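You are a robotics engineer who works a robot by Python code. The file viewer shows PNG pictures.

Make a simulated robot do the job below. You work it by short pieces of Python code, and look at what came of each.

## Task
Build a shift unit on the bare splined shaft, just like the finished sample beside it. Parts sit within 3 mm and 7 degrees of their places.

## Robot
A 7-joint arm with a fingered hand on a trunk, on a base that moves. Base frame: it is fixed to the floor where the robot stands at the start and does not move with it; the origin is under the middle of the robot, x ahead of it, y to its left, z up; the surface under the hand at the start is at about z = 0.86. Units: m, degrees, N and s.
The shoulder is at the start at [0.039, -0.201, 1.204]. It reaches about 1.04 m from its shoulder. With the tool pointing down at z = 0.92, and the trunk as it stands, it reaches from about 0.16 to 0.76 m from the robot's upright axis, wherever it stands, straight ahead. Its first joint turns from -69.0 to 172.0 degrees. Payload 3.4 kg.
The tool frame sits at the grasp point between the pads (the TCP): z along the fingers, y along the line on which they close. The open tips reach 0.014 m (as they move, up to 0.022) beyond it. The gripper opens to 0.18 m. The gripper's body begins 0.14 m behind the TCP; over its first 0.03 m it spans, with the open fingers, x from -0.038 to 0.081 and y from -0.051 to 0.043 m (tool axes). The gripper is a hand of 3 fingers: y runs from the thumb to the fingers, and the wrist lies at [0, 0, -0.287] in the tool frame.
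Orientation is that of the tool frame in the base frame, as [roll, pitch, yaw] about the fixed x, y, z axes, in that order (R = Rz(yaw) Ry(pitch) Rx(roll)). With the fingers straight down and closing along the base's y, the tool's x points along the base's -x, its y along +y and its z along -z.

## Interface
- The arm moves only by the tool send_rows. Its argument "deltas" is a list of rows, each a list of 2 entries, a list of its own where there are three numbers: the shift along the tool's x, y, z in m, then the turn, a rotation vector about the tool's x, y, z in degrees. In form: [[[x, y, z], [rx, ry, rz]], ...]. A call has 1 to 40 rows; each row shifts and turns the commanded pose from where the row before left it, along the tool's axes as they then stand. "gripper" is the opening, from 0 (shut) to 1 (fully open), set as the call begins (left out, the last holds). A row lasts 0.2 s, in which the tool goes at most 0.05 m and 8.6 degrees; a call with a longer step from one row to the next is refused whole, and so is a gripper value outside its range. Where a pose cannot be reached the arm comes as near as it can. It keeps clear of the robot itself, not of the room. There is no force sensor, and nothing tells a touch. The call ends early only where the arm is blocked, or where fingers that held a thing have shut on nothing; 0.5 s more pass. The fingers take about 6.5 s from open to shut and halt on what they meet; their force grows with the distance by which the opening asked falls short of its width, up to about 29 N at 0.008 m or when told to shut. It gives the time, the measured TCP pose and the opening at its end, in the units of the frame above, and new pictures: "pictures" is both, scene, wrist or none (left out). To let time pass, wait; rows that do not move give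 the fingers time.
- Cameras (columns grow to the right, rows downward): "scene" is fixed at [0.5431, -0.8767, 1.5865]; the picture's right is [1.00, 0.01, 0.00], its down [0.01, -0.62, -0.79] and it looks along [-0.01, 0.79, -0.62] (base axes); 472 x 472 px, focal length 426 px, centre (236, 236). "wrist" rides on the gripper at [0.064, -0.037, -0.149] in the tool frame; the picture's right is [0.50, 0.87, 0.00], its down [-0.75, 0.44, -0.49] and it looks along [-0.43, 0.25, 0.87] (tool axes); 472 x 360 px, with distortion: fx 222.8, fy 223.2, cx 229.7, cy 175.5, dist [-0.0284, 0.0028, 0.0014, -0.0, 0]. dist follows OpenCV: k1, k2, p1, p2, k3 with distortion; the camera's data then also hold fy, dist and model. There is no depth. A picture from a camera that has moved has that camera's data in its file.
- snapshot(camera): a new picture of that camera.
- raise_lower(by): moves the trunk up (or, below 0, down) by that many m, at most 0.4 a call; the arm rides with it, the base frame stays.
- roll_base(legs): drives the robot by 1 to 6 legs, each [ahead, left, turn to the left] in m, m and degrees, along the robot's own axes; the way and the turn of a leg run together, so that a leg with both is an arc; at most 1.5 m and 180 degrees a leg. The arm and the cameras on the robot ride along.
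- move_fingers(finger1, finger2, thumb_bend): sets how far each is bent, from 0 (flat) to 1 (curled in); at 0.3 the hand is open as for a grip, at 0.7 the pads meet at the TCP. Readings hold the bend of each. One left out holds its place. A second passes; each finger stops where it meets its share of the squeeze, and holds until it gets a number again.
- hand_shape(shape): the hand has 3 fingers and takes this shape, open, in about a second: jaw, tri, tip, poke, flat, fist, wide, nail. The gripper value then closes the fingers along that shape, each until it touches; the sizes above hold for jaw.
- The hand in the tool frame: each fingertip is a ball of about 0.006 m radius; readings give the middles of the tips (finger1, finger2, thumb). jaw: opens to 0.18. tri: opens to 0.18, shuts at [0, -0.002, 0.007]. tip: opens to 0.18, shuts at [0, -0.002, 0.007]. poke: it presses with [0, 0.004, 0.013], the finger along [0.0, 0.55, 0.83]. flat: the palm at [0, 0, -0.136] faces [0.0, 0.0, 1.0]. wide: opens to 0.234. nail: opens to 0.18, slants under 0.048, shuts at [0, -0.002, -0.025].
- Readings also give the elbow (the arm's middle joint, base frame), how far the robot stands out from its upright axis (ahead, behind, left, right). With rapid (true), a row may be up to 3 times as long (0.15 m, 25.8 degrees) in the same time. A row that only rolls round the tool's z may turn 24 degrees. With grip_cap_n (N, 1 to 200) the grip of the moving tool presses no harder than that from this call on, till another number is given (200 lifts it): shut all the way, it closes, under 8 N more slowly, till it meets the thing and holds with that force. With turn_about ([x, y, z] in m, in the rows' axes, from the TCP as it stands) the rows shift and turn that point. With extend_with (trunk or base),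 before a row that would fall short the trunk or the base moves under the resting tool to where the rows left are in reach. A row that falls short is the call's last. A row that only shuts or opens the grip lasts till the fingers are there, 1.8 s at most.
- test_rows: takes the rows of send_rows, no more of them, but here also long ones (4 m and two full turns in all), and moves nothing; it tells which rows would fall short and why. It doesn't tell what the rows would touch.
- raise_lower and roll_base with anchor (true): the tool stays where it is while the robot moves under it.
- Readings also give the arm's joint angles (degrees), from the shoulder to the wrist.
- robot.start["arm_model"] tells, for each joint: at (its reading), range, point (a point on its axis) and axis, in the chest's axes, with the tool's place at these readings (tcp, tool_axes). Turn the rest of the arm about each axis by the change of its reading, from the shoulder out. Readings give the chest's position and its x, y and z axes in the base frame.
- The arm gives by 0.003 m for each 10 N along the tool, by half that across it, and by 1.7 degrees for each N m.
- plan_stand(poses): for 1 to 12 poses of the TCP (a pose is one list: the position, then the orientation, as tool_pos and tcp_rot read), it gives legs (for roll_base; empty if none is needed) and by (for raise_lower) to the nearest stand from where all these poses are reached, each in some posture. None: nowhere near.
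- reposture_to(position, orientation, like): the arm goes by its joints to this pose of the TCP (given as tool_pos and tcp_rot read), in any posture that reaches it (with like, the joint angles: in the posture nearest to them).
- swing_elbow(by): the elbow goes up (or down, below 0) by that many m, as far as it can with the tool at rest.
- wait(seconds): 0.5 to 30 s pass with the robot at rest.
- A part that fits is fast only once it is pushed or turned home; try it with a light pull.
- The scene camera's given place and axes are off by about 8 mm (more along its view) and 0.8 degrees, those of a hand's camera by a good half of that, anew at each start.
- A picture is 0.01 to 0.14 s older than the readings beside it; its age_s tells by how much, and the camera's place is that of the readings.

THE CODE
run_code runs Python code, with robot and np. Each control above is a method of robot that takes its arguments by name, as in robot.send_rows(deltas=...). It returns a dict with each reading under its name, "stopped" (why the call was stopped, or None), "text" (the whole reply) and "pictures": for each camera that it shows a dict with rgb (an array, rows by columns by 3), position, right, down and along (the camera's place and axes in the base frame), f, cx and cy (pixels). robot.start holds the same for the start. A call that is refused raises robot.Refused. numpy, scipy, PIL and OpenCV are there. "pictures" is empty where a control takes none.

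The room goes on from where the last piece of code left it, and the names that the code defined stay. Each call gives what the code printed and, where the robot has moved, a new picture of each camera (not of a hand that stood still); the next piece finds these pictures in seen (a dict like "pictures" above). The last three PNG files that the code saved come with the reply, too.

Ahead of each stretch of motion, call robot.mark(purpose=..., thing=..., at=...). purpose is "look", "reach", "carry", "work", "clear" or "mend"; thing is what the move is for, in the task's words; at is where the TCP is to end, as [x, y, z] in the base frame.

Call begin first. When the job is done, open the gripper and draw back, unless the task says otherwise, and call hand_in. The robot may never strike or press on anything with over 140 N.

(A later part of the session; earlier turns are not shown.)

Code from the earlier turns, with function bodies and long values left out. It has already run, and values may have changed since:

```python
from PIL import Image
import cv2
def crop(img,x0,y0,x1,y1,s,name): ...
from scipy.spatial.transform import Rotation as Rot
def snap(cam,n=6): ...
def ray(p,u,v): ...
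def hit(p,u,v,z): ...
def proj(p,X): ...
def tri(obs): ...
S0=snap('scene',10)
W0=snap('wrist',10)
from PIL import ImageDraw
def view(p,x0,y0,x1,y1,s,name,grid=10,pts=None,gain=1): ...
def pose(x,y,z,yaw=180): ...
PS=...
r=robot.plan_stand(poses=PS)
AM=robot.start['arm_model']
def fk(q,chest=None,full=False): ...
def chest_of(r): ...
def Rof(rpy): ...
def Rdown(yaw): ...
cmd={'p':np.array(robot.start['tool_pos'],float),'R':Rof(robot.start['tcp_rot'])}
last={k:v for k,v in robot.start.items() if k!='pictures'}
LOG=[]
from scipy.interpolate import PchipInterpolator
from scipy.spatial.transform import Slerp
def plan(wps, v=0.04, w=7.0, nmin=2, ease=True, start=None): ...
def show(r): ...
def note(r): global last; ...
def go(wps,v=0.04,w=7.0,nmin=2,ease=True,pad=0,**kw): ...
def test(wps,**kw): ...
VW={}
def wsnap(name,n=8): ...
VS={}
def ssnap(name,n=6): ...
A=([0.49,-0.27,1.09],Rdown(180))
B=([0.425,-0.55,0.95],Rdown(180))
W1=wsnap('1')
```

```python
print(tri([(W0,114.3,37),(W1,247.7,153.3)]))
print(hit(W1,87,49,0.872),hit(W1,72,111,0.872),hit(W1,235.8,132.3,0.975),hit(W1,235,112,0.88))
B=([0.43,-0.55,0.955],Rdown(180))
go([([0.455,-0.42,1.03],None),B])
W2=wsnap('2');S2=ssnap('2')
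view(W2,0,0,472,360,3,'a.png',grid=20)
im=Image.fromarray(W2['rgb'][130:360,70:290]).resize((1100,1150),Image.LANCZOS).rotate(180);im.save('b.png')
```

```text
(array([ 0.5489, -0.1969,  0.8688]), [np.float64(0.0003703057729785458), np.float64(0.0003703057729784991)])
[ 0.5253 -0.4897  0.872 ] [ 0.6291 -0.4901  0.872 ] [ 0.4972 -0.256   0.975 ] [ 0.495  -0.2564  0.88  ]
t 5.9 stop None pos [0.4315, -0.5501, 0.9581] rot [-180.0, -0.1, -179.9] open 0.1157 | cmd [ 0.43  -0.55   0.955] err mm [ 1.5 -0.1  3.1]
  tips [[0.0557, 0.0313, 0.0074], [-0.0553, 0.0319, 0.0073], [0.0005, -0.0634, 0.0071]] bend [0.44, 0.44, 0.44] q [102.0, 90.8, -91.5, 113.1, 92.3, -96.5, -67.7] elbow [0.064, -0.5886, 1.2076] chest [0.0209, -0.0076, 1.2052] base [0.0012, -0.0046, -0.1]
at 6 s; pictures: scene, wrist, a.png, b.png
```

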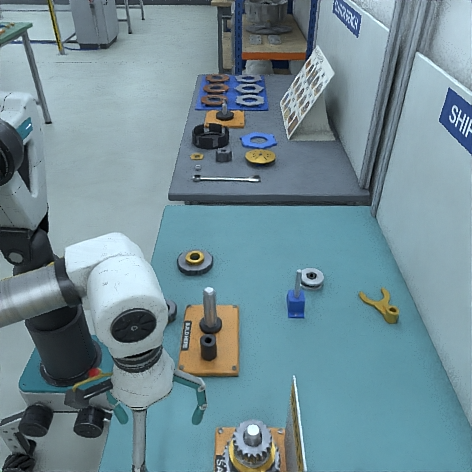

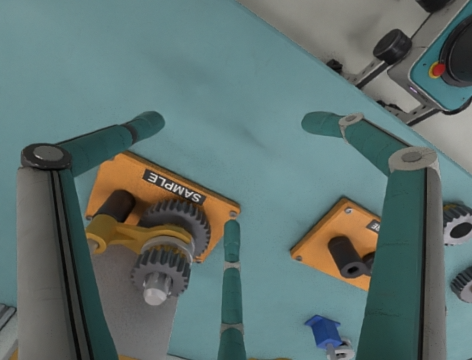

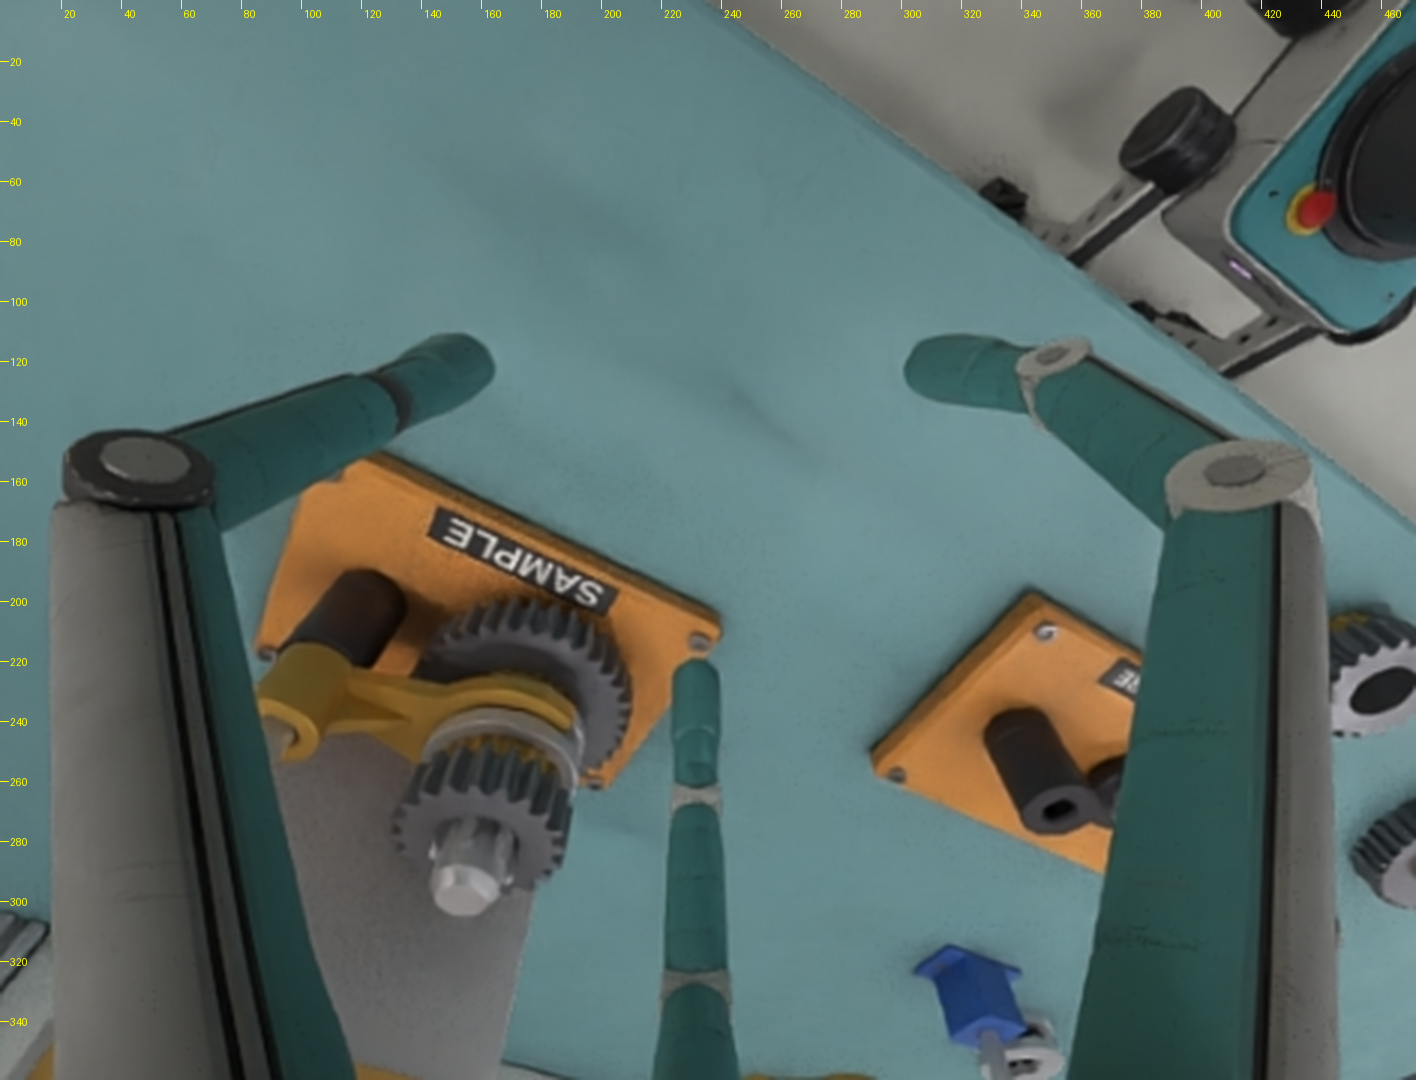

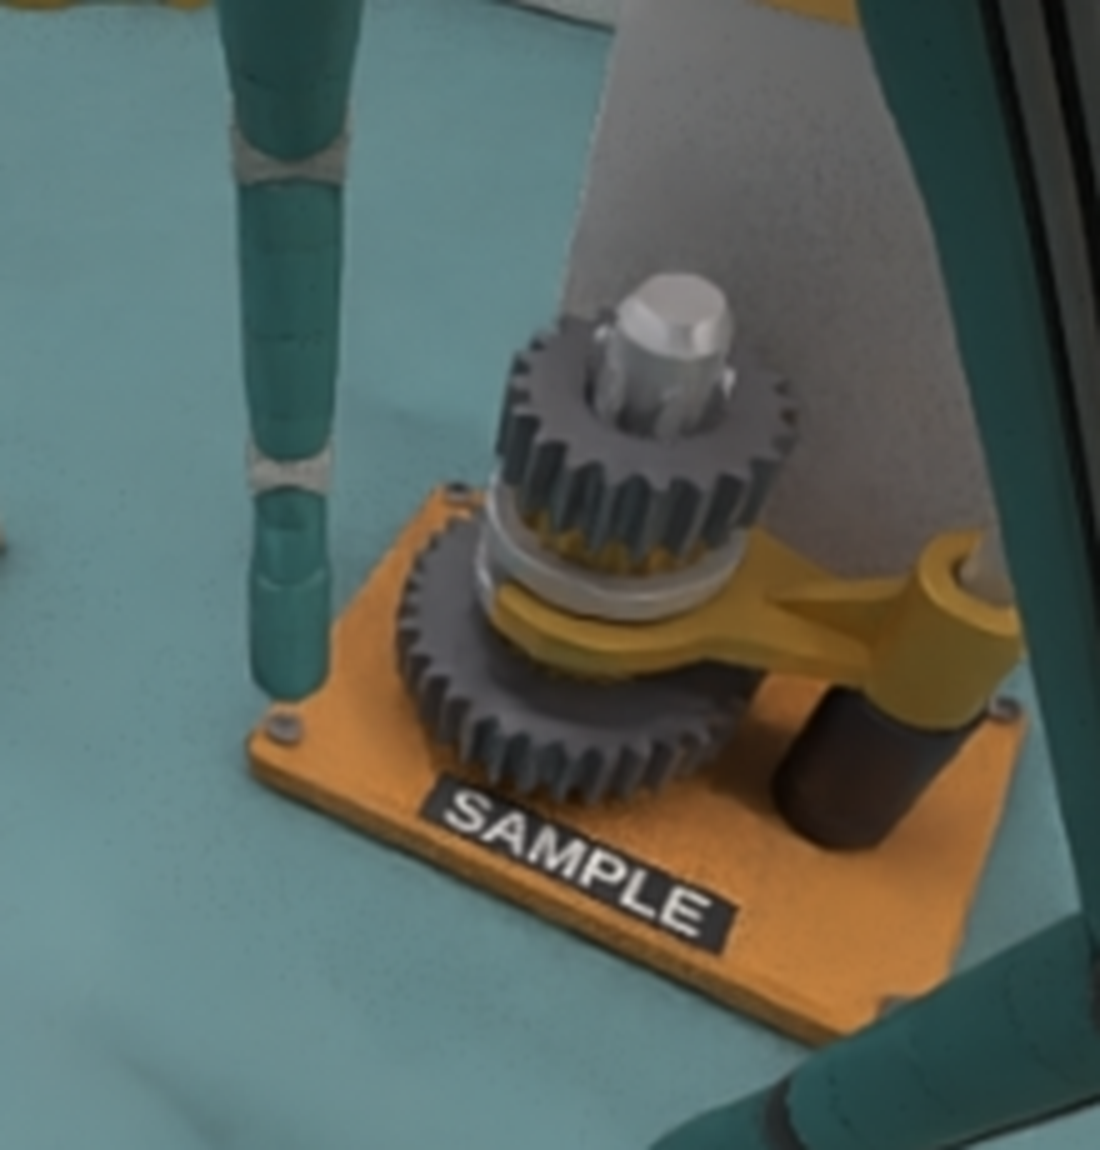

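```python
def patches(items,name,h=12,s=12,cols=4,gain=1):
    n=len(items);W=(2*h+1)*s
    out=Image.new('RGB',(W*min(cols,n),W*((n+cols-1)//cols)))
    for i,it in enumerate(items):
        p,u,v,lab=it[:4]
        M=np.array([[1/s,0,u-(W-1)/2/s],[0,1/s,v-(W-1)/2/s]])
        a=cv2.warpAffine(p['f32'].astype(np.float32),M,(W,W),flags=cv2.INTER_CUBIC|cv2.WARP_INVERSE_MAP)
        a=255*(np.clip(a,0,255)/255)**(1/gain)
        im=Image.fromarray(a.astype(np.uint8));d=ImageDraw.Draw(im);c=(W-1)/2
        d.line([c-6,c,c+6,c],fill=(255,0,0));d.line([c,c-6,c,c+6],fill=(255,0,0));d.text((3,3),'%s %.1f %.1f'%(lab,u,v),fill=(255,255,0))
        if len(it)>4:
            for q in it[4]:
                X=(q[0]-u)*s+c;Y=(q[1]-v)*s+c;d.ellipse([X-1,Y-1,X+1,Y+1],fill=(255,0,0))
        out.paste(im,((i%cols)*W,(i//cols)*W))
    out.save(name)
OBS={'0':{'b3':(114.3,36.6),'rail':(76,112),'big':(211.7,30.2),'slv':(130.8,138.2)},
 '1':{'b1':(188.5,42.5),'b2':(161.7,106.3),'b3':(247.7,153.2),'b4':(282.2,101.3),'s1':(87,49),'s2':(72,111),'rail':(214.5,245.3),'sock':(188.5,91),'top':(236,132.3),'small':(297.7,62.6),'boss':(163.2,269)},
 '2':{'b1':(348,210),'b2':(298.5,258),'s1':(232.8,213.6),'s2':(198,260.5),'s3':(88.8,217.5),'sock':(352.5,268.8),'small':(460.5,229.7)}}
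items=[(VW[k],*uv,k+n) for k in OBS for n,uv in OBS[k].items()]
patches(items[:12],'a.png');patches(items[12:],'b.png')
view(W1,170,70,260,150,13,'c.png',gain=1.3)
for k in VW: print({a:VW[k][a] for a in ['position','right','down','along']})
```

```text
{'position': array([0.4573, 0.0135, 1.3831]), 'right': array([-0.5015,  0.8652,  0.0035]), 'down': array([0.7544, 0.4354, 0.4911]), 'along': array([ 0.4234,  0.2489, -0.8711])}
{'position': array([ 0.4247, -0.3064,  1.2399]), 'right': array([-0.5021,  0.8648, -0.0014]), 'down': array([0.7534, 0.4383, 0.4903]), 'along': array([ 0.4246,  0.2451, -0.8715])}
{'position': array([ 0.3671, -0.5883,  1.1051]), 'right': array([-0.5016,  0.865 ,  0.0012]), 'down': array([0.7537, 0.4364, 0.4915]), 'along': array([ 0.4247,  0.2474, -0.8709])}
at 6 s; pictures: a.png, b.png, c.png
```

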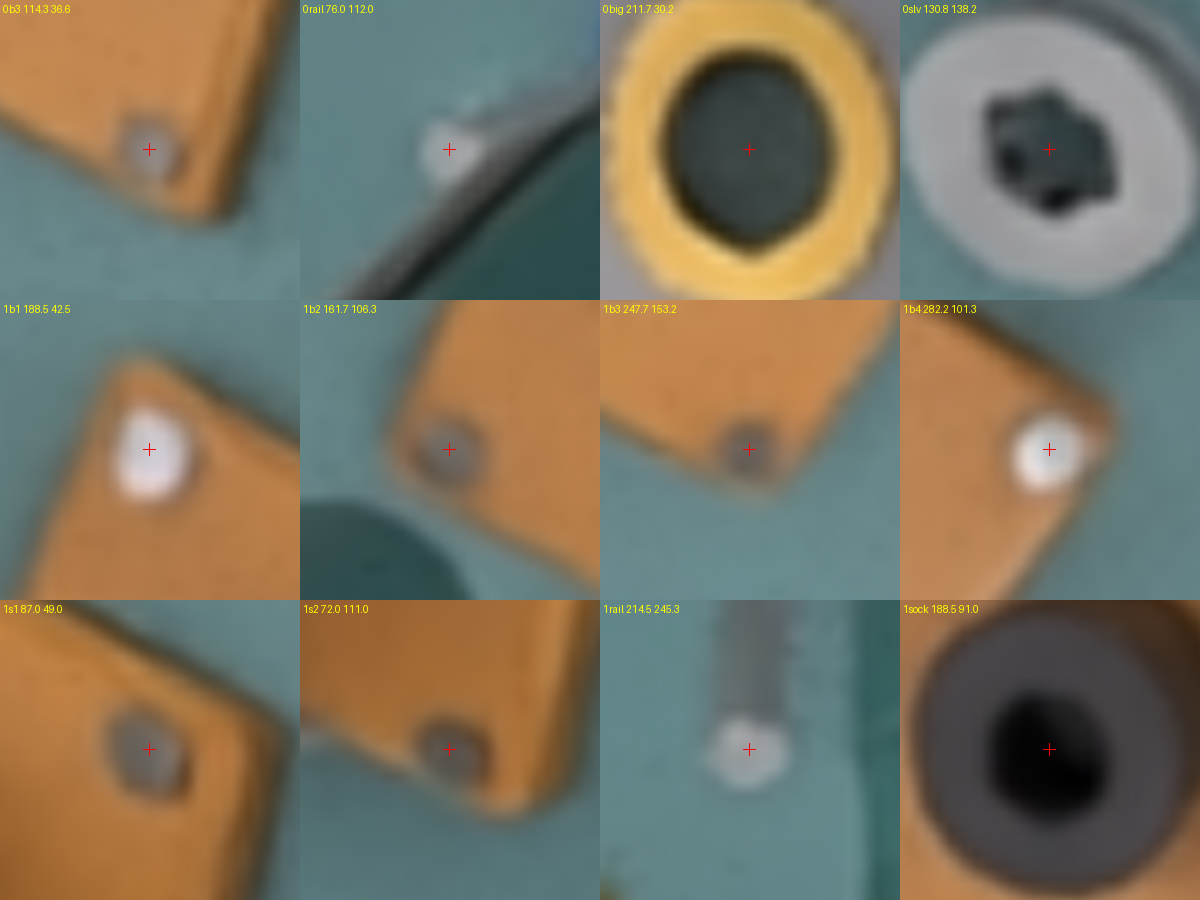

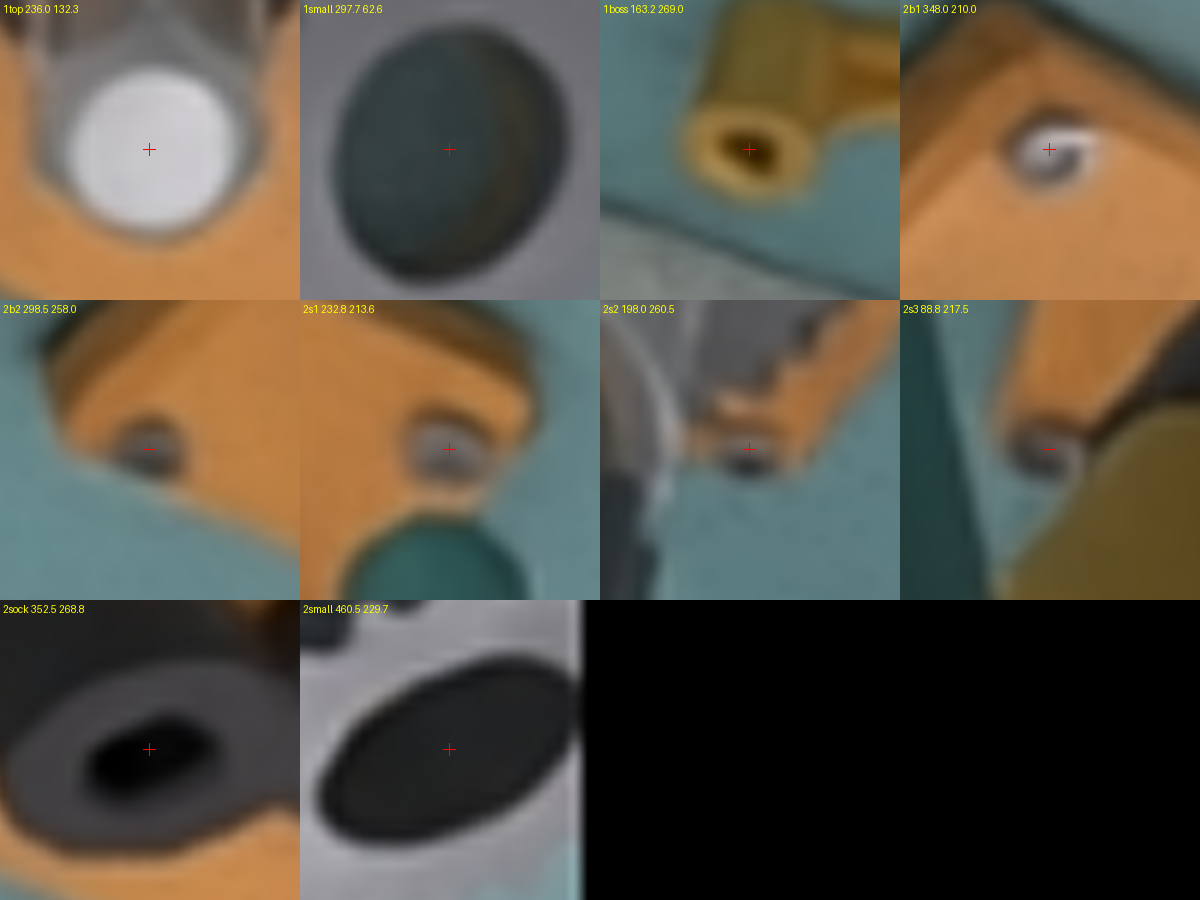

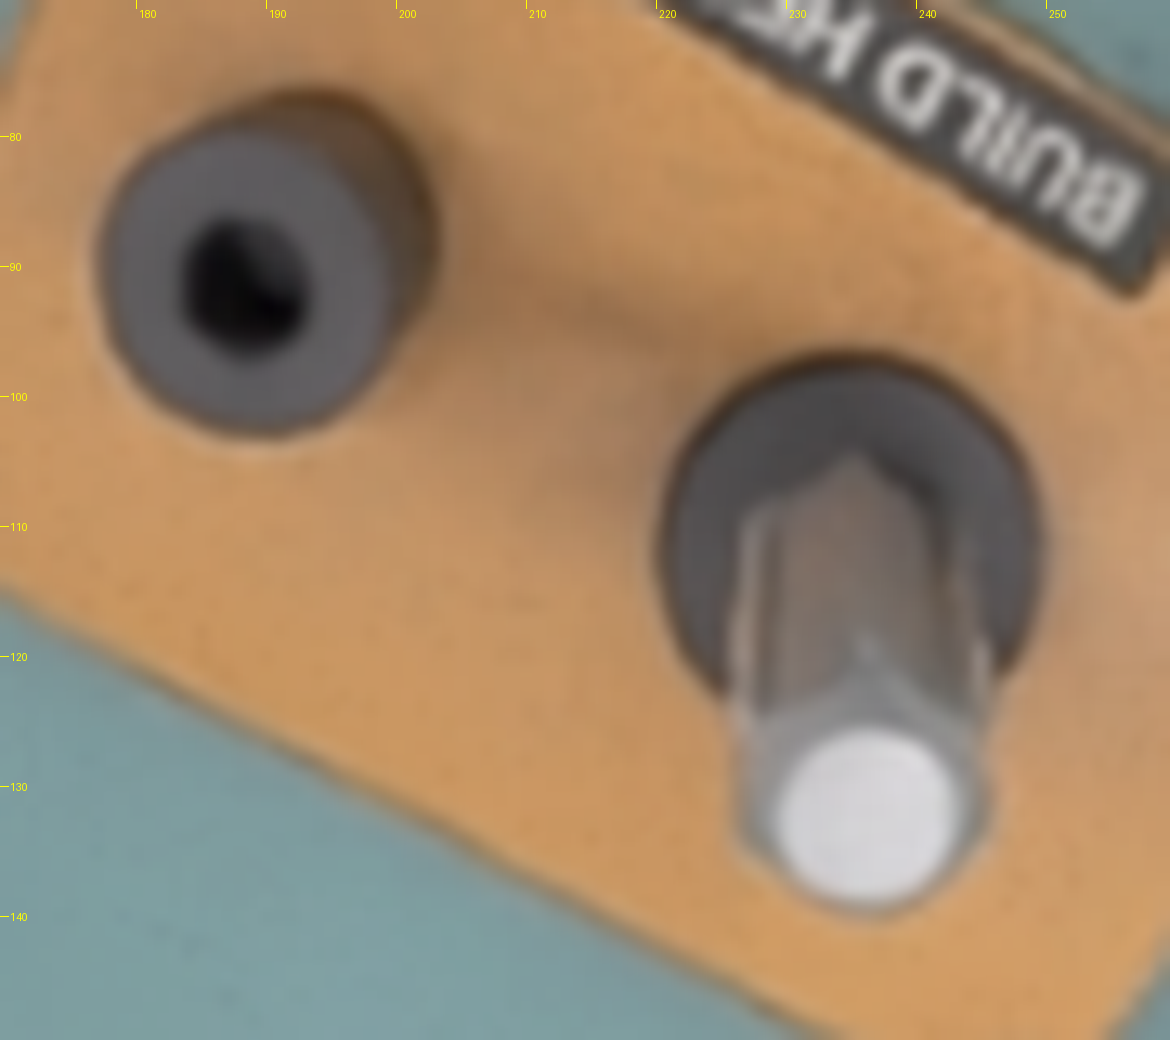

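```python
print({a:seen['wrist'][a] for a in ['position','right','down','along']})
r=robot.snapshot(camera='wrist');print({a:r['pictures']['wrist'][a] for a in ['position','right','down','along','age_s']})
for k in VW:
    p=VW[k];R=Rof(p['r']['tcp_rot']);t=np.array(p['r']['tool_pos'])
    Rc=np.array([p['right'],p['down'],p['along']]).T
    print(k,R.T@(p['position']-t),(R.T@Rc).T.ravel(), 'fk',fk(p['r']['joint angles'],chest_of(p['r']))[0]-t)
import os,glob
print(os.listdir('.'))
```

```text
{'position': array([ 0.3671, -0.5883,  1.1051]), 'right': array([-0.5016,  0.865 ,  0.0012]), 'down': array([0.7537, 0.4364, 0.4915]), 'along': array([ 0.4247,  0.2474, -0.8709])}
{'position': array([ 0.3671, -0.5883,  1.1051]), 'right': array([-0.5016,  0.865 ,  0.0012]), 'down': array([0.7537, 0.4364, 0.4915]), 'along': array([ 0.4247,  0.2474, -0.8709]), 'age_s': 0.027}
0 [ 0.0642 -0.0363 -0.1483] [ 0.503   0.8643 -0.0011 -0.7528  0.4376 -0.4917 -0.4245  0.2481  0.8708] fk [-0.004   0.0024  0.002 ]
1 [ 0.0652 -0.0366 -0.149 ] [ 0.5006  0.8657 -0.0001 -0.7542  0.4361 -0.4911 -0.425   0.2459  0.8711] fk [-0.0036  0.0017  0.0039]
2 [ 0.0647 -0.0381 -0.1469] [ 0.5001  0.8659 -0.0003 -0.7536  0.4351 -0.4928 -0.4267  0.2467  0.8702] fk [-0.0041  0.002   0.0022]
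['now.json', '.link', '.new', 'a.png', '.mark', 'c.png', '.shown', 'printed.txt', 'pics', 'b.png']
at 6 s; pictures: none, as the robot has not moved
```

```python
from scipy.optimize import least_squares
tl=np.radians(29.45)
RC0=np.array([[0.5,0.8660254,0],[-0.8660254*np.cos(tl),0.5*np.cos(tl),-np.sin(tl)],[-0.8660254*np.sin(tl),0.5*np.sin(tl),np.cos(tl)]]).T
PC0=np.array([0.0641,-0.037,-0.149])
INTR={k:W0[k] for k in ['f','fy','cx','cy','dist']}
def mkcam(pos,Rc,intr=INTR):
    d=dict(intr);d.update(position=pos,right=Rc[:,0],down=Rc[:,1],along=Rc[:,2]);return d
def orth(M):
    U,_,Vt=np.linalg.svd(M);return U@Vt
def camtool(p):
    Rc=orth(np.array([p['right'],p['down'],p['along']]).T);R=Rc@RC0.T;return np.array(p['position'])-R@PC0,R
ct=mkcam(PC0,RC0)
def sph(cam,c,r,n=40):
    c=np.array(c,float);d=c-cam['position'];L=np.linalg.norm(d);d/=L;a=np.cross(d,[0.3,0.1,0.2]);a/=np.linalg.norm(a);b=np.cross(d,a)
    t=np.linspace(0,2*np.pi,n,endpoint=False)
    return proj(cam,c+r*(np.outer(np.cos(t),a)+np.outer(np.sin(t),b)))
it=[]
for k in ['0','1']:
    for i,t in enumerate(VW[k]['r']['fingertips']):
        uv=proj(ct,t)[0];it.append((VW[k],*uv,k+'f%d'%i,sph(ct,t,0.006)))
patches(it,'a.png',h=18,s=10,cols=3)
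it=[]
for k in ['0','1','2']:
    t0,R=camtool(VW[k])
    for i,t in enumerate(VW[k]['r']['fingertips']):
        X=t0+R@np.array(t);uv=proj(VS[k],X)[0];it.append((VS[k],*uv,k+'f%d'%i,sph(VS[k],X,0.006)))
patches(it,'b.png',h=18,s=10,cols=3)
SOBS={'b1':(181,367),'b2':(233.7,367.5),'b3':(234.3,305.8),'b4':(188.5,305.5),'s1':(220,430.5),'s2':(280,431),'big':(194.4,255.8),'small':(163,307.3),'top':(208.3,289),'sock':(207.7,340),'slv':(311.2,275.3),'rail':(298.5,270.3),'boss':(392,309),'stop':(252.7,429)}
patches([(S0,*uv,n) for n,uv in SOBS.items()],'c.png',h=9,s=14,cols=5)
```

```text
at 6 s; pictures: a.png, b.png, c.png
```

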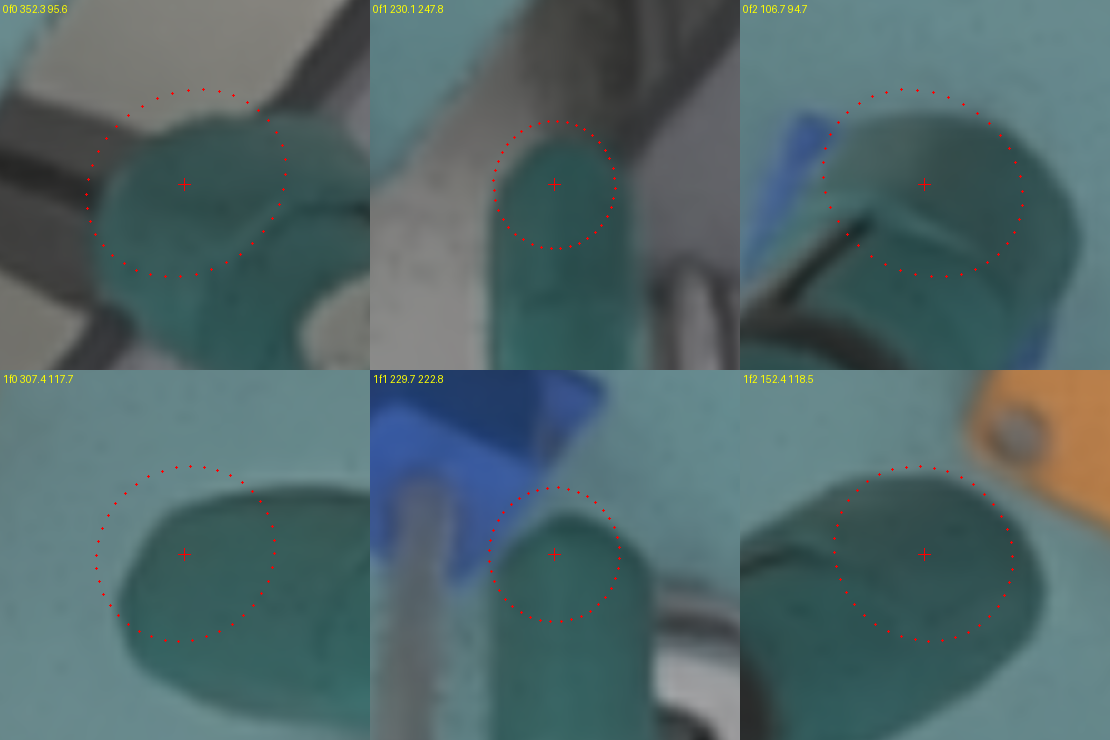

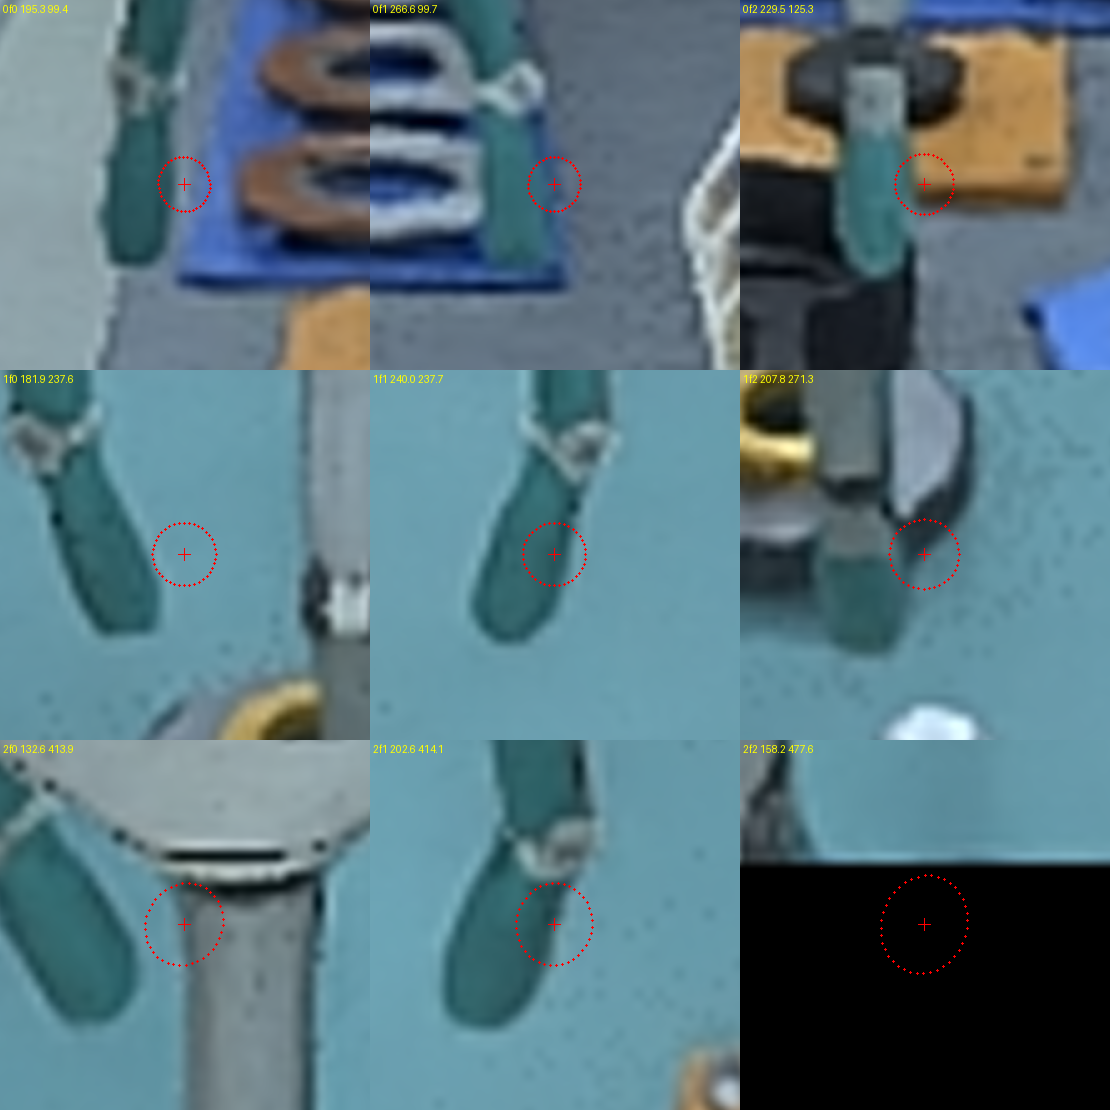

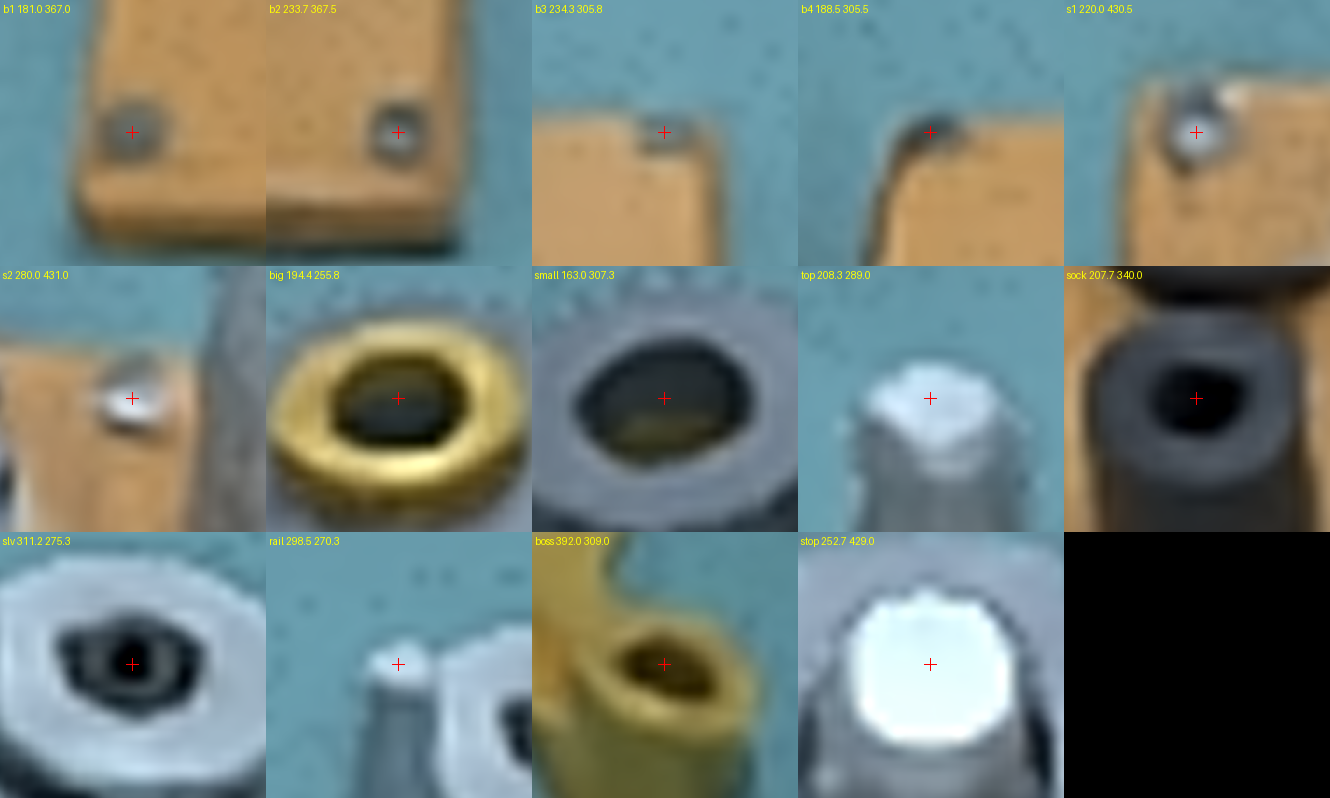

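```python
OBS['0'].update(rail=(76.1,112.2),big=(211.6,30.2),slv=(130.9,138.5))
OBS['1'].update(b1=(188.6,42.9),b2=(161.7,106.5),b3=(247.6,153.3),b4=(282.2,101.5),s1=(86.7,49.2),s2=(72.2,111.1),rail=(214.4,245.6),sock=(188.5,91.5),top=(236.2,132.3),small=(297.8,63.0),boss=(163.3,269.1))
OBS['2'].update(b1=(348,210.1),b2=(298.5,258.3),s1=(232.7,213.8),s2=(198,260.7),s3=(88.6,217.6),sock=(352.9,269.6),small=(460.5,229.9))
TIPW=[('0',0,353.3,98.6),('0',1,230.9,249.8),('0',2,108.2,97.2),('1',0,309.9,120.7),('1',1,231.5,225.3),('1',2,154.9,120.5)]
TIPS=[('0',0,190.4,105),('0',1,262.3,105.2),('0',2,224.6,131.4),('1',0,176.1,243),('1',1,235.1,243.4),('1',2,202,277.7),('2',0,123.3,419.9),('2',1,195.5,420.4)]
SINTR={k:S0[k] for k in ['f','cx','cy']}
RS0=orth(np.array([S0['right'],S0['down'],S0['along']]).T)
def rv(x): return Rot.from_rotvec(x).as_matrix()
PT={}
EXTRA=[]
def BA(verbose=True):
    global PT,CT,CS,CW,TW
    ks=list(OBS);names=sorted({n for k in ks for n in OBS[k]})
    names=[n for n in names if sum(n in OBS[k] for k in ks)+(n in SOBS)>=2]
    X0=[tri([(VW[k],*OBS[k][n]) for k in ks if n in OBS[k]]+([(S0,*SOBS[n])] if n in SOBS else []))[0] for n in names]
    base={k:camtool(VW[k]) for k in ks}
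    def unpack(x):
        ct=mkcam(PC0+x[0:3],rv(x[3:6])@RC0);cs=mkcam(S0['position']+x[6:9],rv(x[9:12])@RS0,SINTR)
        tw={};cw={}
        for i,k in enumerate(ks):
            e=x[12+6*i:18+6*i];t=base[k][0]+e[:3];R=rv(e[3:])@base[k][1];tw[k]=(t,R)
            cw[k]=mkcam(t+R@ct['position'],R@rv(x[3:6])@RC0)
        pts=dict(zip(names,x[12+6*len(ks):].reshape(-1,3)))
        return ct,cs,tw,cw,pts
    def res(x,lab=False):
        ct,cs,tw,cw,pts=unpack(x);o=[]
        o.append(('he',np.r_[x[0:3]/0.003,np.degrees(x[3:6])/0.4]));o.append(('sc',np.r_[x[6:9]/0.008,np.degrees(x[9:12])/0.7]))
        for i,k in enumerate(ks):
            e=x[12+6*i:18+6*i];t,R=tw[k];r=VW[k]['r']
            o.append(('cam'+k,np.r_[e[:3]/0.0006,np.degrees(e[3:])/0.08]))
            o.append(('tool'+k,np.r_[(t-r['tool_pos'])/0.0008,np.degrees(Rot.from_matrix(R@Rof(r['tcp_rot']).T).as_rotvec())/0.1]))
            for n,uv in OBS[k].items():
                if n in pts:o.append((k+n,(proj(cw[k],pts[n])[0]-uv)/0.35))
        for n,uv in SOBS.items():
            if n in pts:o.append(('S'+n,(proj(cs,pts[n])[0]-uv)/0.35))
        for k,i,u,v in TIPW:o.append(('tw%s%d'%(k,i),(proj(ct,VW[k]['r']['fingertips'][i])[0]-[u,v])/1.0))
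        for k,i,u,v in TIPS:
            t,R=tw[k];o.append(('ts%s%d'%(k,i),(proj(cs,t+R@np.array(VW[k]['r']['fingertips'][i]))[0]-[u,v])/0.6))
        zs=np.array([pts[n][2] for n in ['b1','b2','b3','b4','s1','s2']]);o.append(('flat',(zs-zs.mean())/0.0002))
        for fn in EXTRA:o.append((fn.__name__,fn(ct,cs,tw,cw,pts)))
        return o if lab else np.concatenate([a for _,a in o])
    s=least_squares(res,np.r_[np.zeros(12+6*len(ks)),np.ravel(X0)],x_scale=0.001,loss='soft_l1',f_scale=2)
    CT,CS,TW,CW,PT=unpack(s.x)
    sd=np.sqrt(np.diag(np.linalg.inv(s.jac.T@s.jac)))
    print('cost',s.cost,'n',len(s.fun)-len(s.x),'he mm',s.x[:3]*1000,'+-',sd[:3]*1000,'deg',np.degrees(s.x[3:6]),'scene',s.x[6:9]*1000,np.degrees(s.x[9:12]))
    for i,n in enumerate(names):print(n,PT[n],sd[12+6*len(ks)+3*i:][:3]*1000)
    for k in ks:print(k,'true-cmd',(TW[k][0]-VW[k]['cmd'][0])*1000,np.degrees(Rot.from_matrix(TW[k][1]@VW[k]['cmd'][1].T).as_rotvec()))
    for l,a in res(s.x,True):
        if verbose or np.abs(a).max()>2:print(l,a.round(1))
BA()
```

```text
cost 21.753591784895463 n 81 he mm [ 0.8375 -0.2458 -0.5356] +- [0.6581 0.5581 0.6809] deg [ 0.6809  0.134  -0.11  ] scene [5.1869 4.6484 0.5339] [ 0.5435 -0.5696 -0.0883]
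b1 [ 0.4438 -0.3673  0.8758] [0.7237 0.7376 0.9994]
b2 [ 0.5466 -0.3665  0.8758] [0.8219 0.7802 1.0052]
b3 [ 0.5456 -0.2031  0.8758] [0.9603 0.9316 1.0071]
b4 [ 0.4424 -0.2041  0.8758] [0.9287 0.9489 1.0157]
big [ 0.4414 -0.0398  0.8842] [1.1525 1.0361 1.635 ]
boss [ 0.894  -0.2196  0.8893] [1.8673 1.5366 2.0272]
rail [ 0.6823 -0.189   0.9727] [0.9199 0.9298 1.1486]
s1 [ 0.5246 -0.4936  0.8758] [0.751  0.7085 1.0116]
s2 [ 0.6278 -0.4932  0.8758] [0.9432 0.779  1.0178]
slv [ 0.7311 -0.1043  0.8812] [1.3657 1.2481 1.6436]
small [ 0.3873 -0.2195  0.885 ] [0.8428 0.9185 1.1858]
sock [ 0.4946 -0.3351  0.9191] [0.6826 0.7162 0.9755]
top [ 0.4935 -0.2605  0.9844] [0.672  0.7769 1.3558]
0 true-cmd [-0.1957  0.3148 -0.6033] [0.006  0.0002 0.1339]
1 true-cmd [-0.8158  0.492   0.9505] [-0.0833  0.0095  0.1325]
2 true-cmd [ 1.0444 -0.5489  1.6679] [0.0228 0.0954 0.1055]
he [ 0.3 -0.1 -0.2  1.7  0.3 -0.3]
sc [ 0.6  0.6  0.1  0.8 -0.8 -0.1]
cam0 [ 0.2 -1.3  0.2 -0.6 -0.4 -0.8]
tool0 [-0.2  0.4 -0.8  0.1  0.   1.3]
0b3 [-0.6 -0.3]
0rail [ 0.1 -0.1]
0big [ 0. -0.]
0slv [-0.2  0.7]
cam1 [ 1.   0.1  0.3  0.4 -0.4 -0.1]
tool1 [-0.8  0.5  0.2  0.2  0.1  0.3]
1b1 [ 0.2 -0.7]
1b2 [0.1 0. ]
1b3 [0.6 0.4]
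1b4 [ 0.2 -0.3]
1s1 [ 0.1 -0.3]
1s2 [-0.2  0.1]
1rail [0.1 0.7]
1sock [0. 0.]
1top [ 0.  -0.2]
1small [-0.1  0.2]
1boss [0.2 0.8]
cam2 [ 0.   0.8  1.  -0.4  0.6 -0. ]
tool2 [-0.6 -0.6 -1.8  0.2 -0.   0.1]
2b1 [0.1 0.3]
2b2 [-0.  -0.6]
2s1 [-0.4 -0.3]
2s2 [-0.1 -0.5]
2sock [-0.2 -0. ]
2small [ 0.3 -0.1]
Sb1 [0.9 0.2]
Sb2 [ 0.5 -0.2]
Sb3 [0.2 0.1]
Sb4 [0.6 0.1]
Ss1 [ 0.4 -0.7]
Ss2 [ 0.1 -0.4]
Sbig [ 0. -0.]
Ssmall [0.  0.3]
Stop [ 0.3 -0.1]
Ssock [-0.2 -0.2]
Sslv [-0.6  0.3]
Srail [-0.3  0.7]
Sboss [-0.4  0.7]
tw00 [0.1 0.6]
tw01 [0.1 0.1]
tw02 [1.7 0.1]
tw10 [-1.3  0.2]
tw11 [-0.8 -0.4]
tw12 [-0.2  0.5]
ts00 [ 0.7 -1. ]
ts01 [-0.1  0.3]
ts02 [-0.1 -1.2]
ts10 [-0.2 -0.3]
ts11 [-1.2 -0.2]
ts12 [-0.9 -1. ]
ts20 [0.6 1.1]
ts21 [-1.7  1.2]
flat [-0.1  0.1 -0.1  0.  -0.   0. ]
at 6 s; pictures: none, as the robot has not moved
```

```python
def circ(c,r,z=None,n=48,R=None):
    t=np.linspace(0,2*np.pi,n,endpoint=False);c=np.array([c[0],c[1],c[2] if z is None else z])
    d=np.stack([r*np.cos(t),r*np.sin(t),0*t],1)
    return c+(d if R is None else d@R.T)
def rect(p,cam,c,half=0.05,px=600,gain=1,circles=(),rays=(),pts=None,lab=''):
    # view from above: right=+x, up=+y
    g=(np.arange(px)-(px-1)/2)*2*half/px
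    X,Y=np.meshgrid(g,-g);Pw=np.stack([X.ravel()+c[0],Y.ravel()+c[1],np.full(X.size,c[2])],1)
    uv=proj(cam,Pw).astype(np.float32)
    a=cv2.remap(p['f32'].astype(np.float32),uv[:,0].reshape(px,px),uv[:,1].reshape(px,px),cv2.INTER_CUBIC)
    im=Image.fromarray((255*(np.clip(a,0,255)/255)**(1/gain)).astype(np.uint8));d=ImageDraw.Draw(im);k=px/2/half;m=(px-1)/2
    d.line([m-5,m,m+5,m],fill=(255,0,0));d.line([m,m-5,m,m+5],fill=(255,0,0))
    st=10 if half>0.026 else 5
    for mm in range(-200,201,st):
        x=m+mm*k/1000
        if 0<x<px:d.line([x,0,x,6],fill=(255,255,0));d.text((x-6,7),str(mm),fill=(255,255,0));y=m-mm*k/1000;d.line([0,y,6,y],fill=(255,255,0));d.text((8,y-5),str(mm),fill=(255,255,0))
    for r in circles:
        for t in np.linspace(0,2*np.pi,60,endpoint=False):
            x=m+r*k*np.cos(t);y=m-r*k*np.sin(t);d.rectangle([x-.5,y-.5,x+.5,y+.5],fill=(255,0,0))
    for an in rays:
        t=np.radians(an);d.line([m+.62*m*np.cos(t),m-.62*m*np.sin(t),m+.9*m*np.cos(t),m-.9*m*np.sin(t)],fill=(0,255,0))
    if pts is not None:
        for q in pts:
            x=m+(q[0]-c[0])*k;y=m-(q[1]-c[1])*k;d.rectangle([x-.5,y-.5,x+.5,y+.5],fill=(255,0,255))
    d.text((30,px-14),lab,fill=(255,255,0))
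    return im
def tile(ims,name,cols=2):
    w,h=ims[0].size;o=Image.new('RGB',(w*min(cols,len(ims)),h*((len(ims)+cols-1)//cols)))
    for i,im in enumerate(ims):o.paste(im,((i%cols)*w,(i//cols)*h))
    o.save(name)
def ov(p,cam,c,model,lab=''):
    pts=np.vstack([proj(cam,circ(c,r,z)) for r,z in model]);m=(pts.max(0)+pts.min(0))/2
    return (p,m[0],m[1],lab,pts)
zt=0.860
big=[(0.045,zt),(0.045,0.876),(0.0225,0.884),(0.0135,0.884)]
sm=[(0.029,0.868),(0.029,0.884),(0.0135,0.884),(0.0225,zt)]
sl=[(0.027,0.881),(0.027,0.876),(0.027,0.866),(0.027,zt)]
patches([ov(S0,CS,PT['big'],big),ov(W0,CW['0'],PT['big'],big),ov(W1,CW['1'],PT['big'],big),ov(S0,CS,PT['small'],sm),ov(W1,CW['1'],PT['small'],sm),ov(W2,CW['2'],PT['small'],sm),ov(S0,CS,PT['slv'],sl),ov(W0,CW['0'],PT['slv'],sl),ov(W1,CW['1'],PT['slv'],sl)],'a.png',h=28,s=8,cols=3)
sc=PT['top']+PT['s1']-PT['b4'];ss=PT['sock']+PT['s1']-PT['b4']
print(sc,ss,tri([(CW['2'],154,297),(CS,252.7,429.3)]))
mod=[(0.045,0.880),(0.045,0.896),(0.027,0.926),(0.027,0.921),(0.029,0.950),(0.029,0.934),(0.0135,0.950),(0.0075,0.984)]
o=ov(W2,CW['2'],sc,mod);o2=ov(W2,CW['2'],ss,[(0.015,0.873),(0.015,0.918),(0.013,0.946)])
patches([(W2,148,248,'',np.vstack([o[4],o2[4]]))],'b.png',h=68,s=9,gain=1.4)
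```

```text
[ 0.5758 -0.55    0.9844] [ 0.5769 -0.6246  0.9191] (array([ 0.5758, -0.5487,  0.9809]), [np.float64(0.0011285194313468256), np.float64(0.0011285194313467612)])
at 6 s; pictures: a.png, b.png
```

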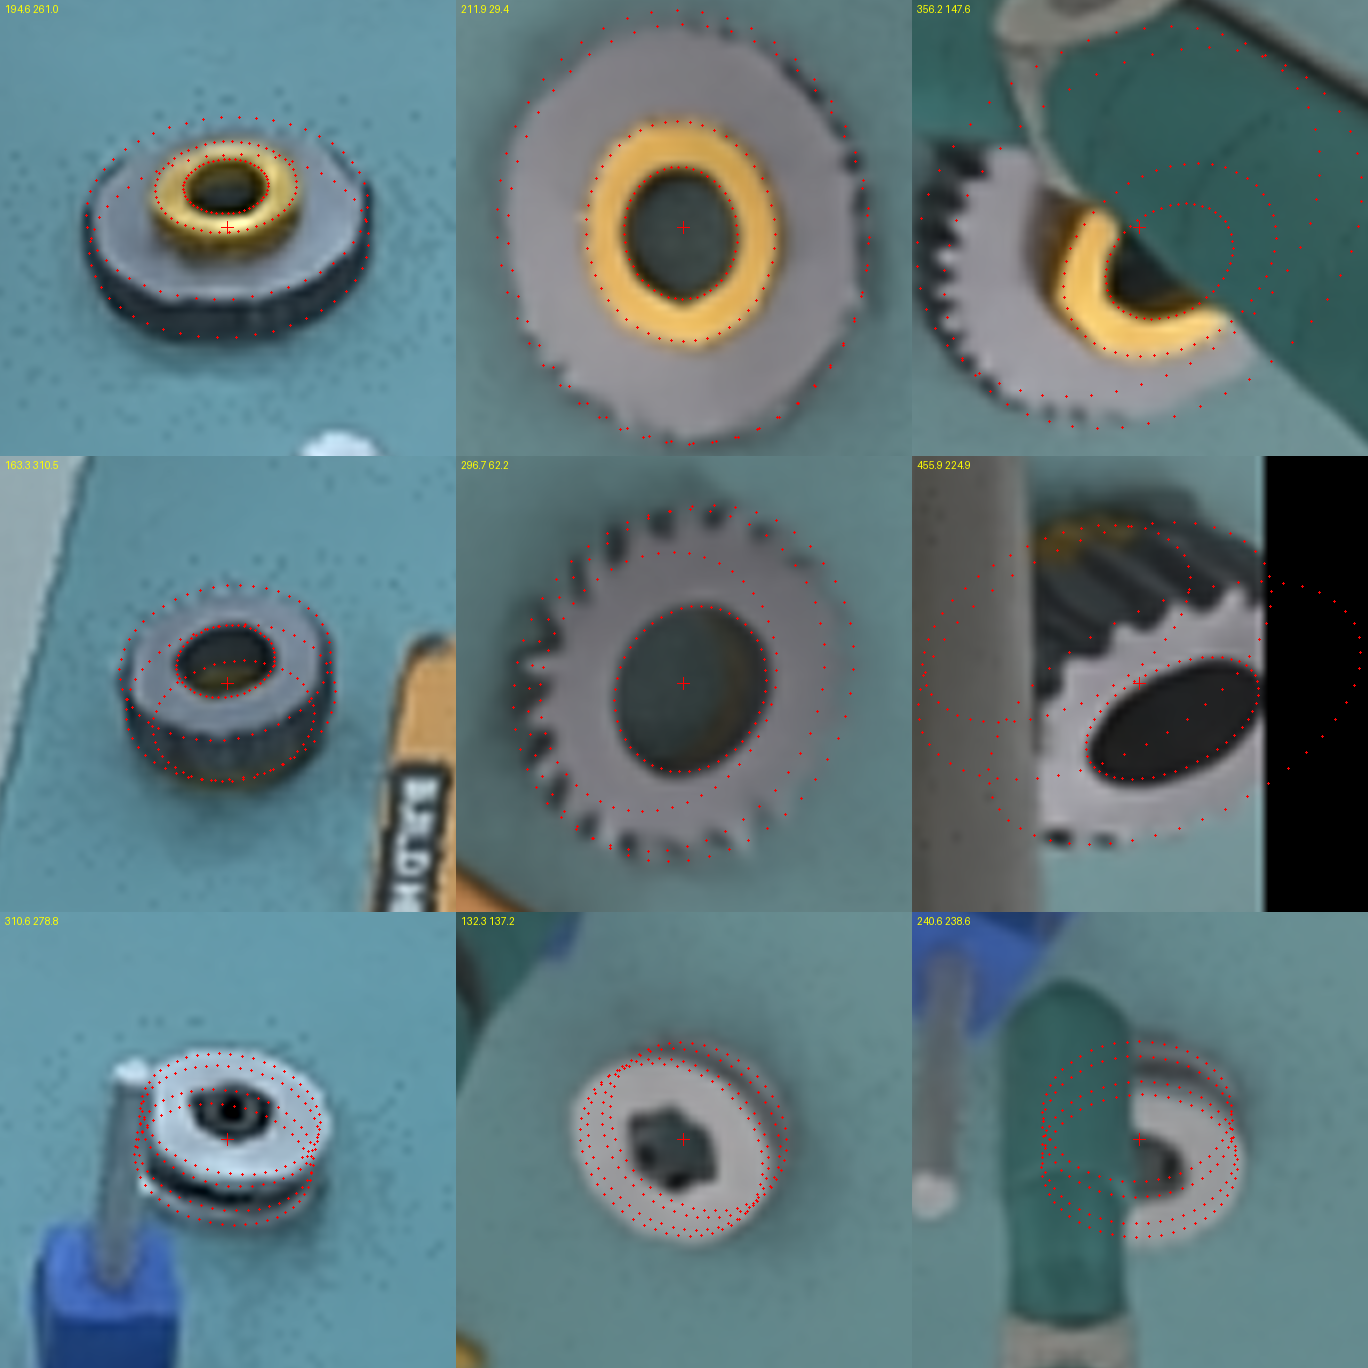

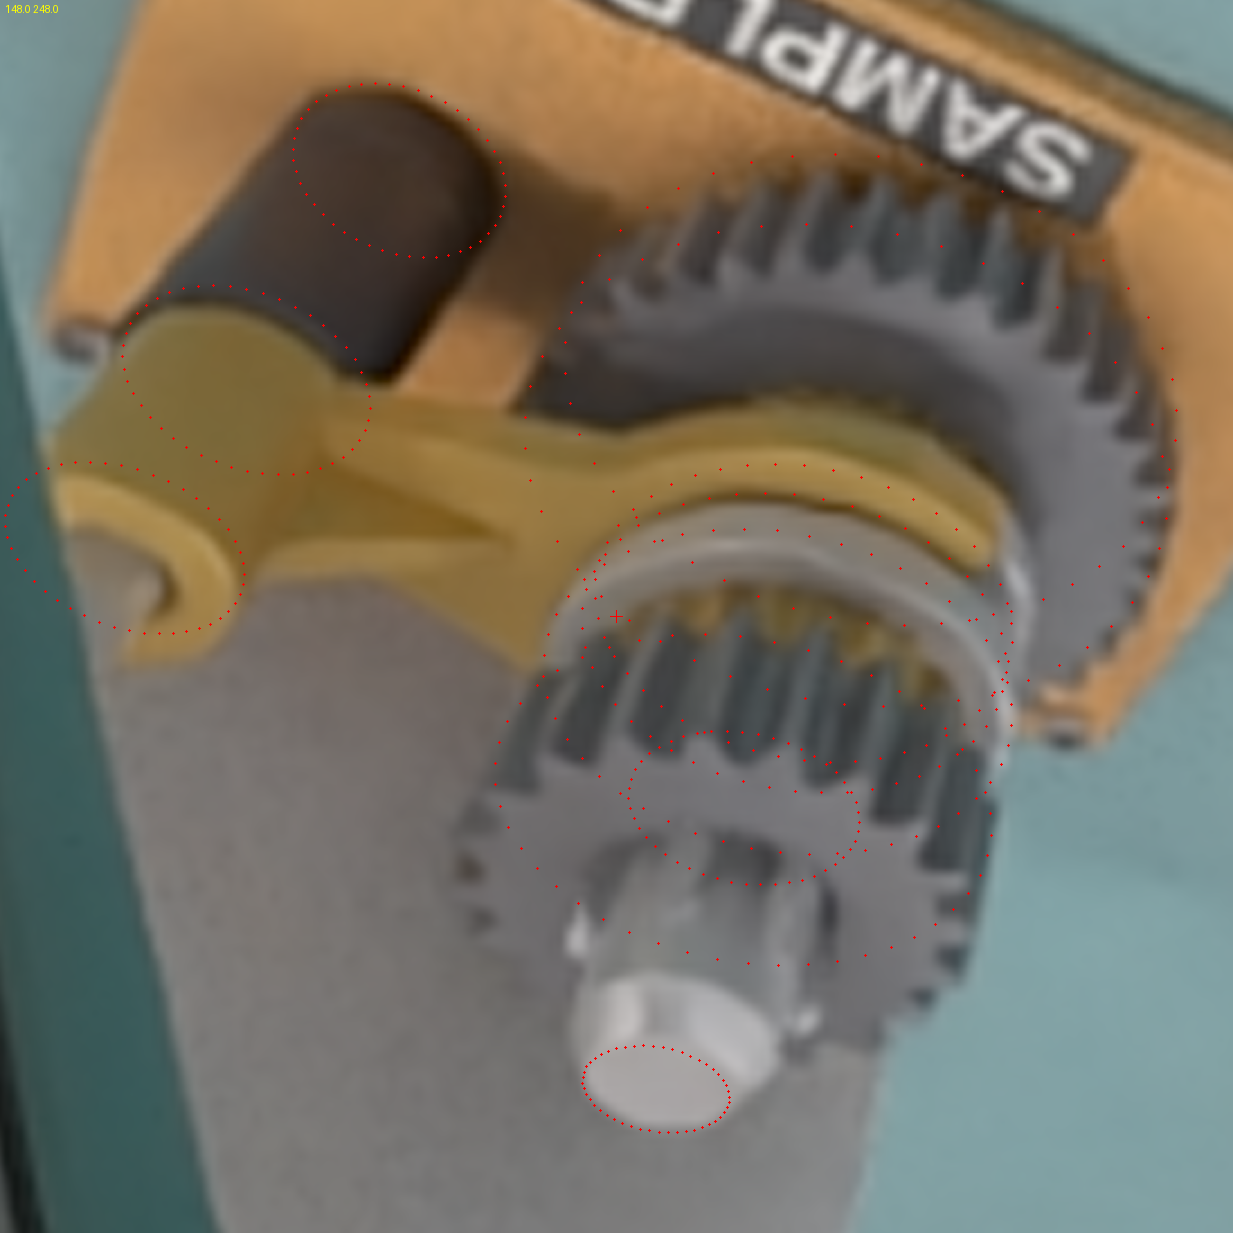

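```python
G=PT['big']
robot.mark(purpose='reach',thing='large gear',at=[G[0],G[1],0.876])
go([([0.45,-0.42,1.0],None),([0.475,-0.265,1.022],None)])
W3=wsnap('3');S3=ssnap('3')
go([([0.455,-0.14,1.0],None),([G[0],G[1],0.925],None)])
W4=wsnap('4');S4=ssnap('4')
view(W3,0,0,472,360,3,'a.png',grid=20)
view(W4,0,0,472,360,3,'b.png',grid=20)
```

```text
t 8.5 stop None pos [0.475, -0.2648, 1.0235] rot [-179.9, -0.1, -179.9] open 0.1157 | cmd [ 0.475 -0.265  1.022] err mm [0.  0.2 1.5]
  tips [[0.0557, 0.0313, 0.0074], [-0.0553, 0.0319, 0.0073], [0.0005, -0.0634, 0.0071]] bend [0.44, 0.44, 0.44] q [112.0, 63.3, -92.5, 126.5, 104.7, -96.5, -26.3] elbow [0.2289, -0.5298, 1.2665] chest [0.0219, -0.0062, 1.206] base [0.0012, -0.0046, -0.1]
t 10.7 stop None pos [0.4425, -0.0392, 0.9287] rot [-179.9, -0.1, -179.9] open 0.1157 | cmd [ 0.4414 -0.0398  0.925 ] err mm [1.0874 0.5552 3.7   ]
  tips [[0.0557, 0.0313, 0.0074], [-0.0553, 0.0319, 0.0073], [0.0005, -0.0634, 0.0071]] bend [0.44, 0.44, 0.44] q [102.7, 34.9, -97.5, 130.2, 94.3, -83.8, 4.6] elbow [0.3694, -0.3941, 1.2565] chest [0.0225, -0.004, 1.2062] base [0.0012, -0.0046, -0.1]
at 11 s; pictures: scene, wrist, a.png, b.png
```

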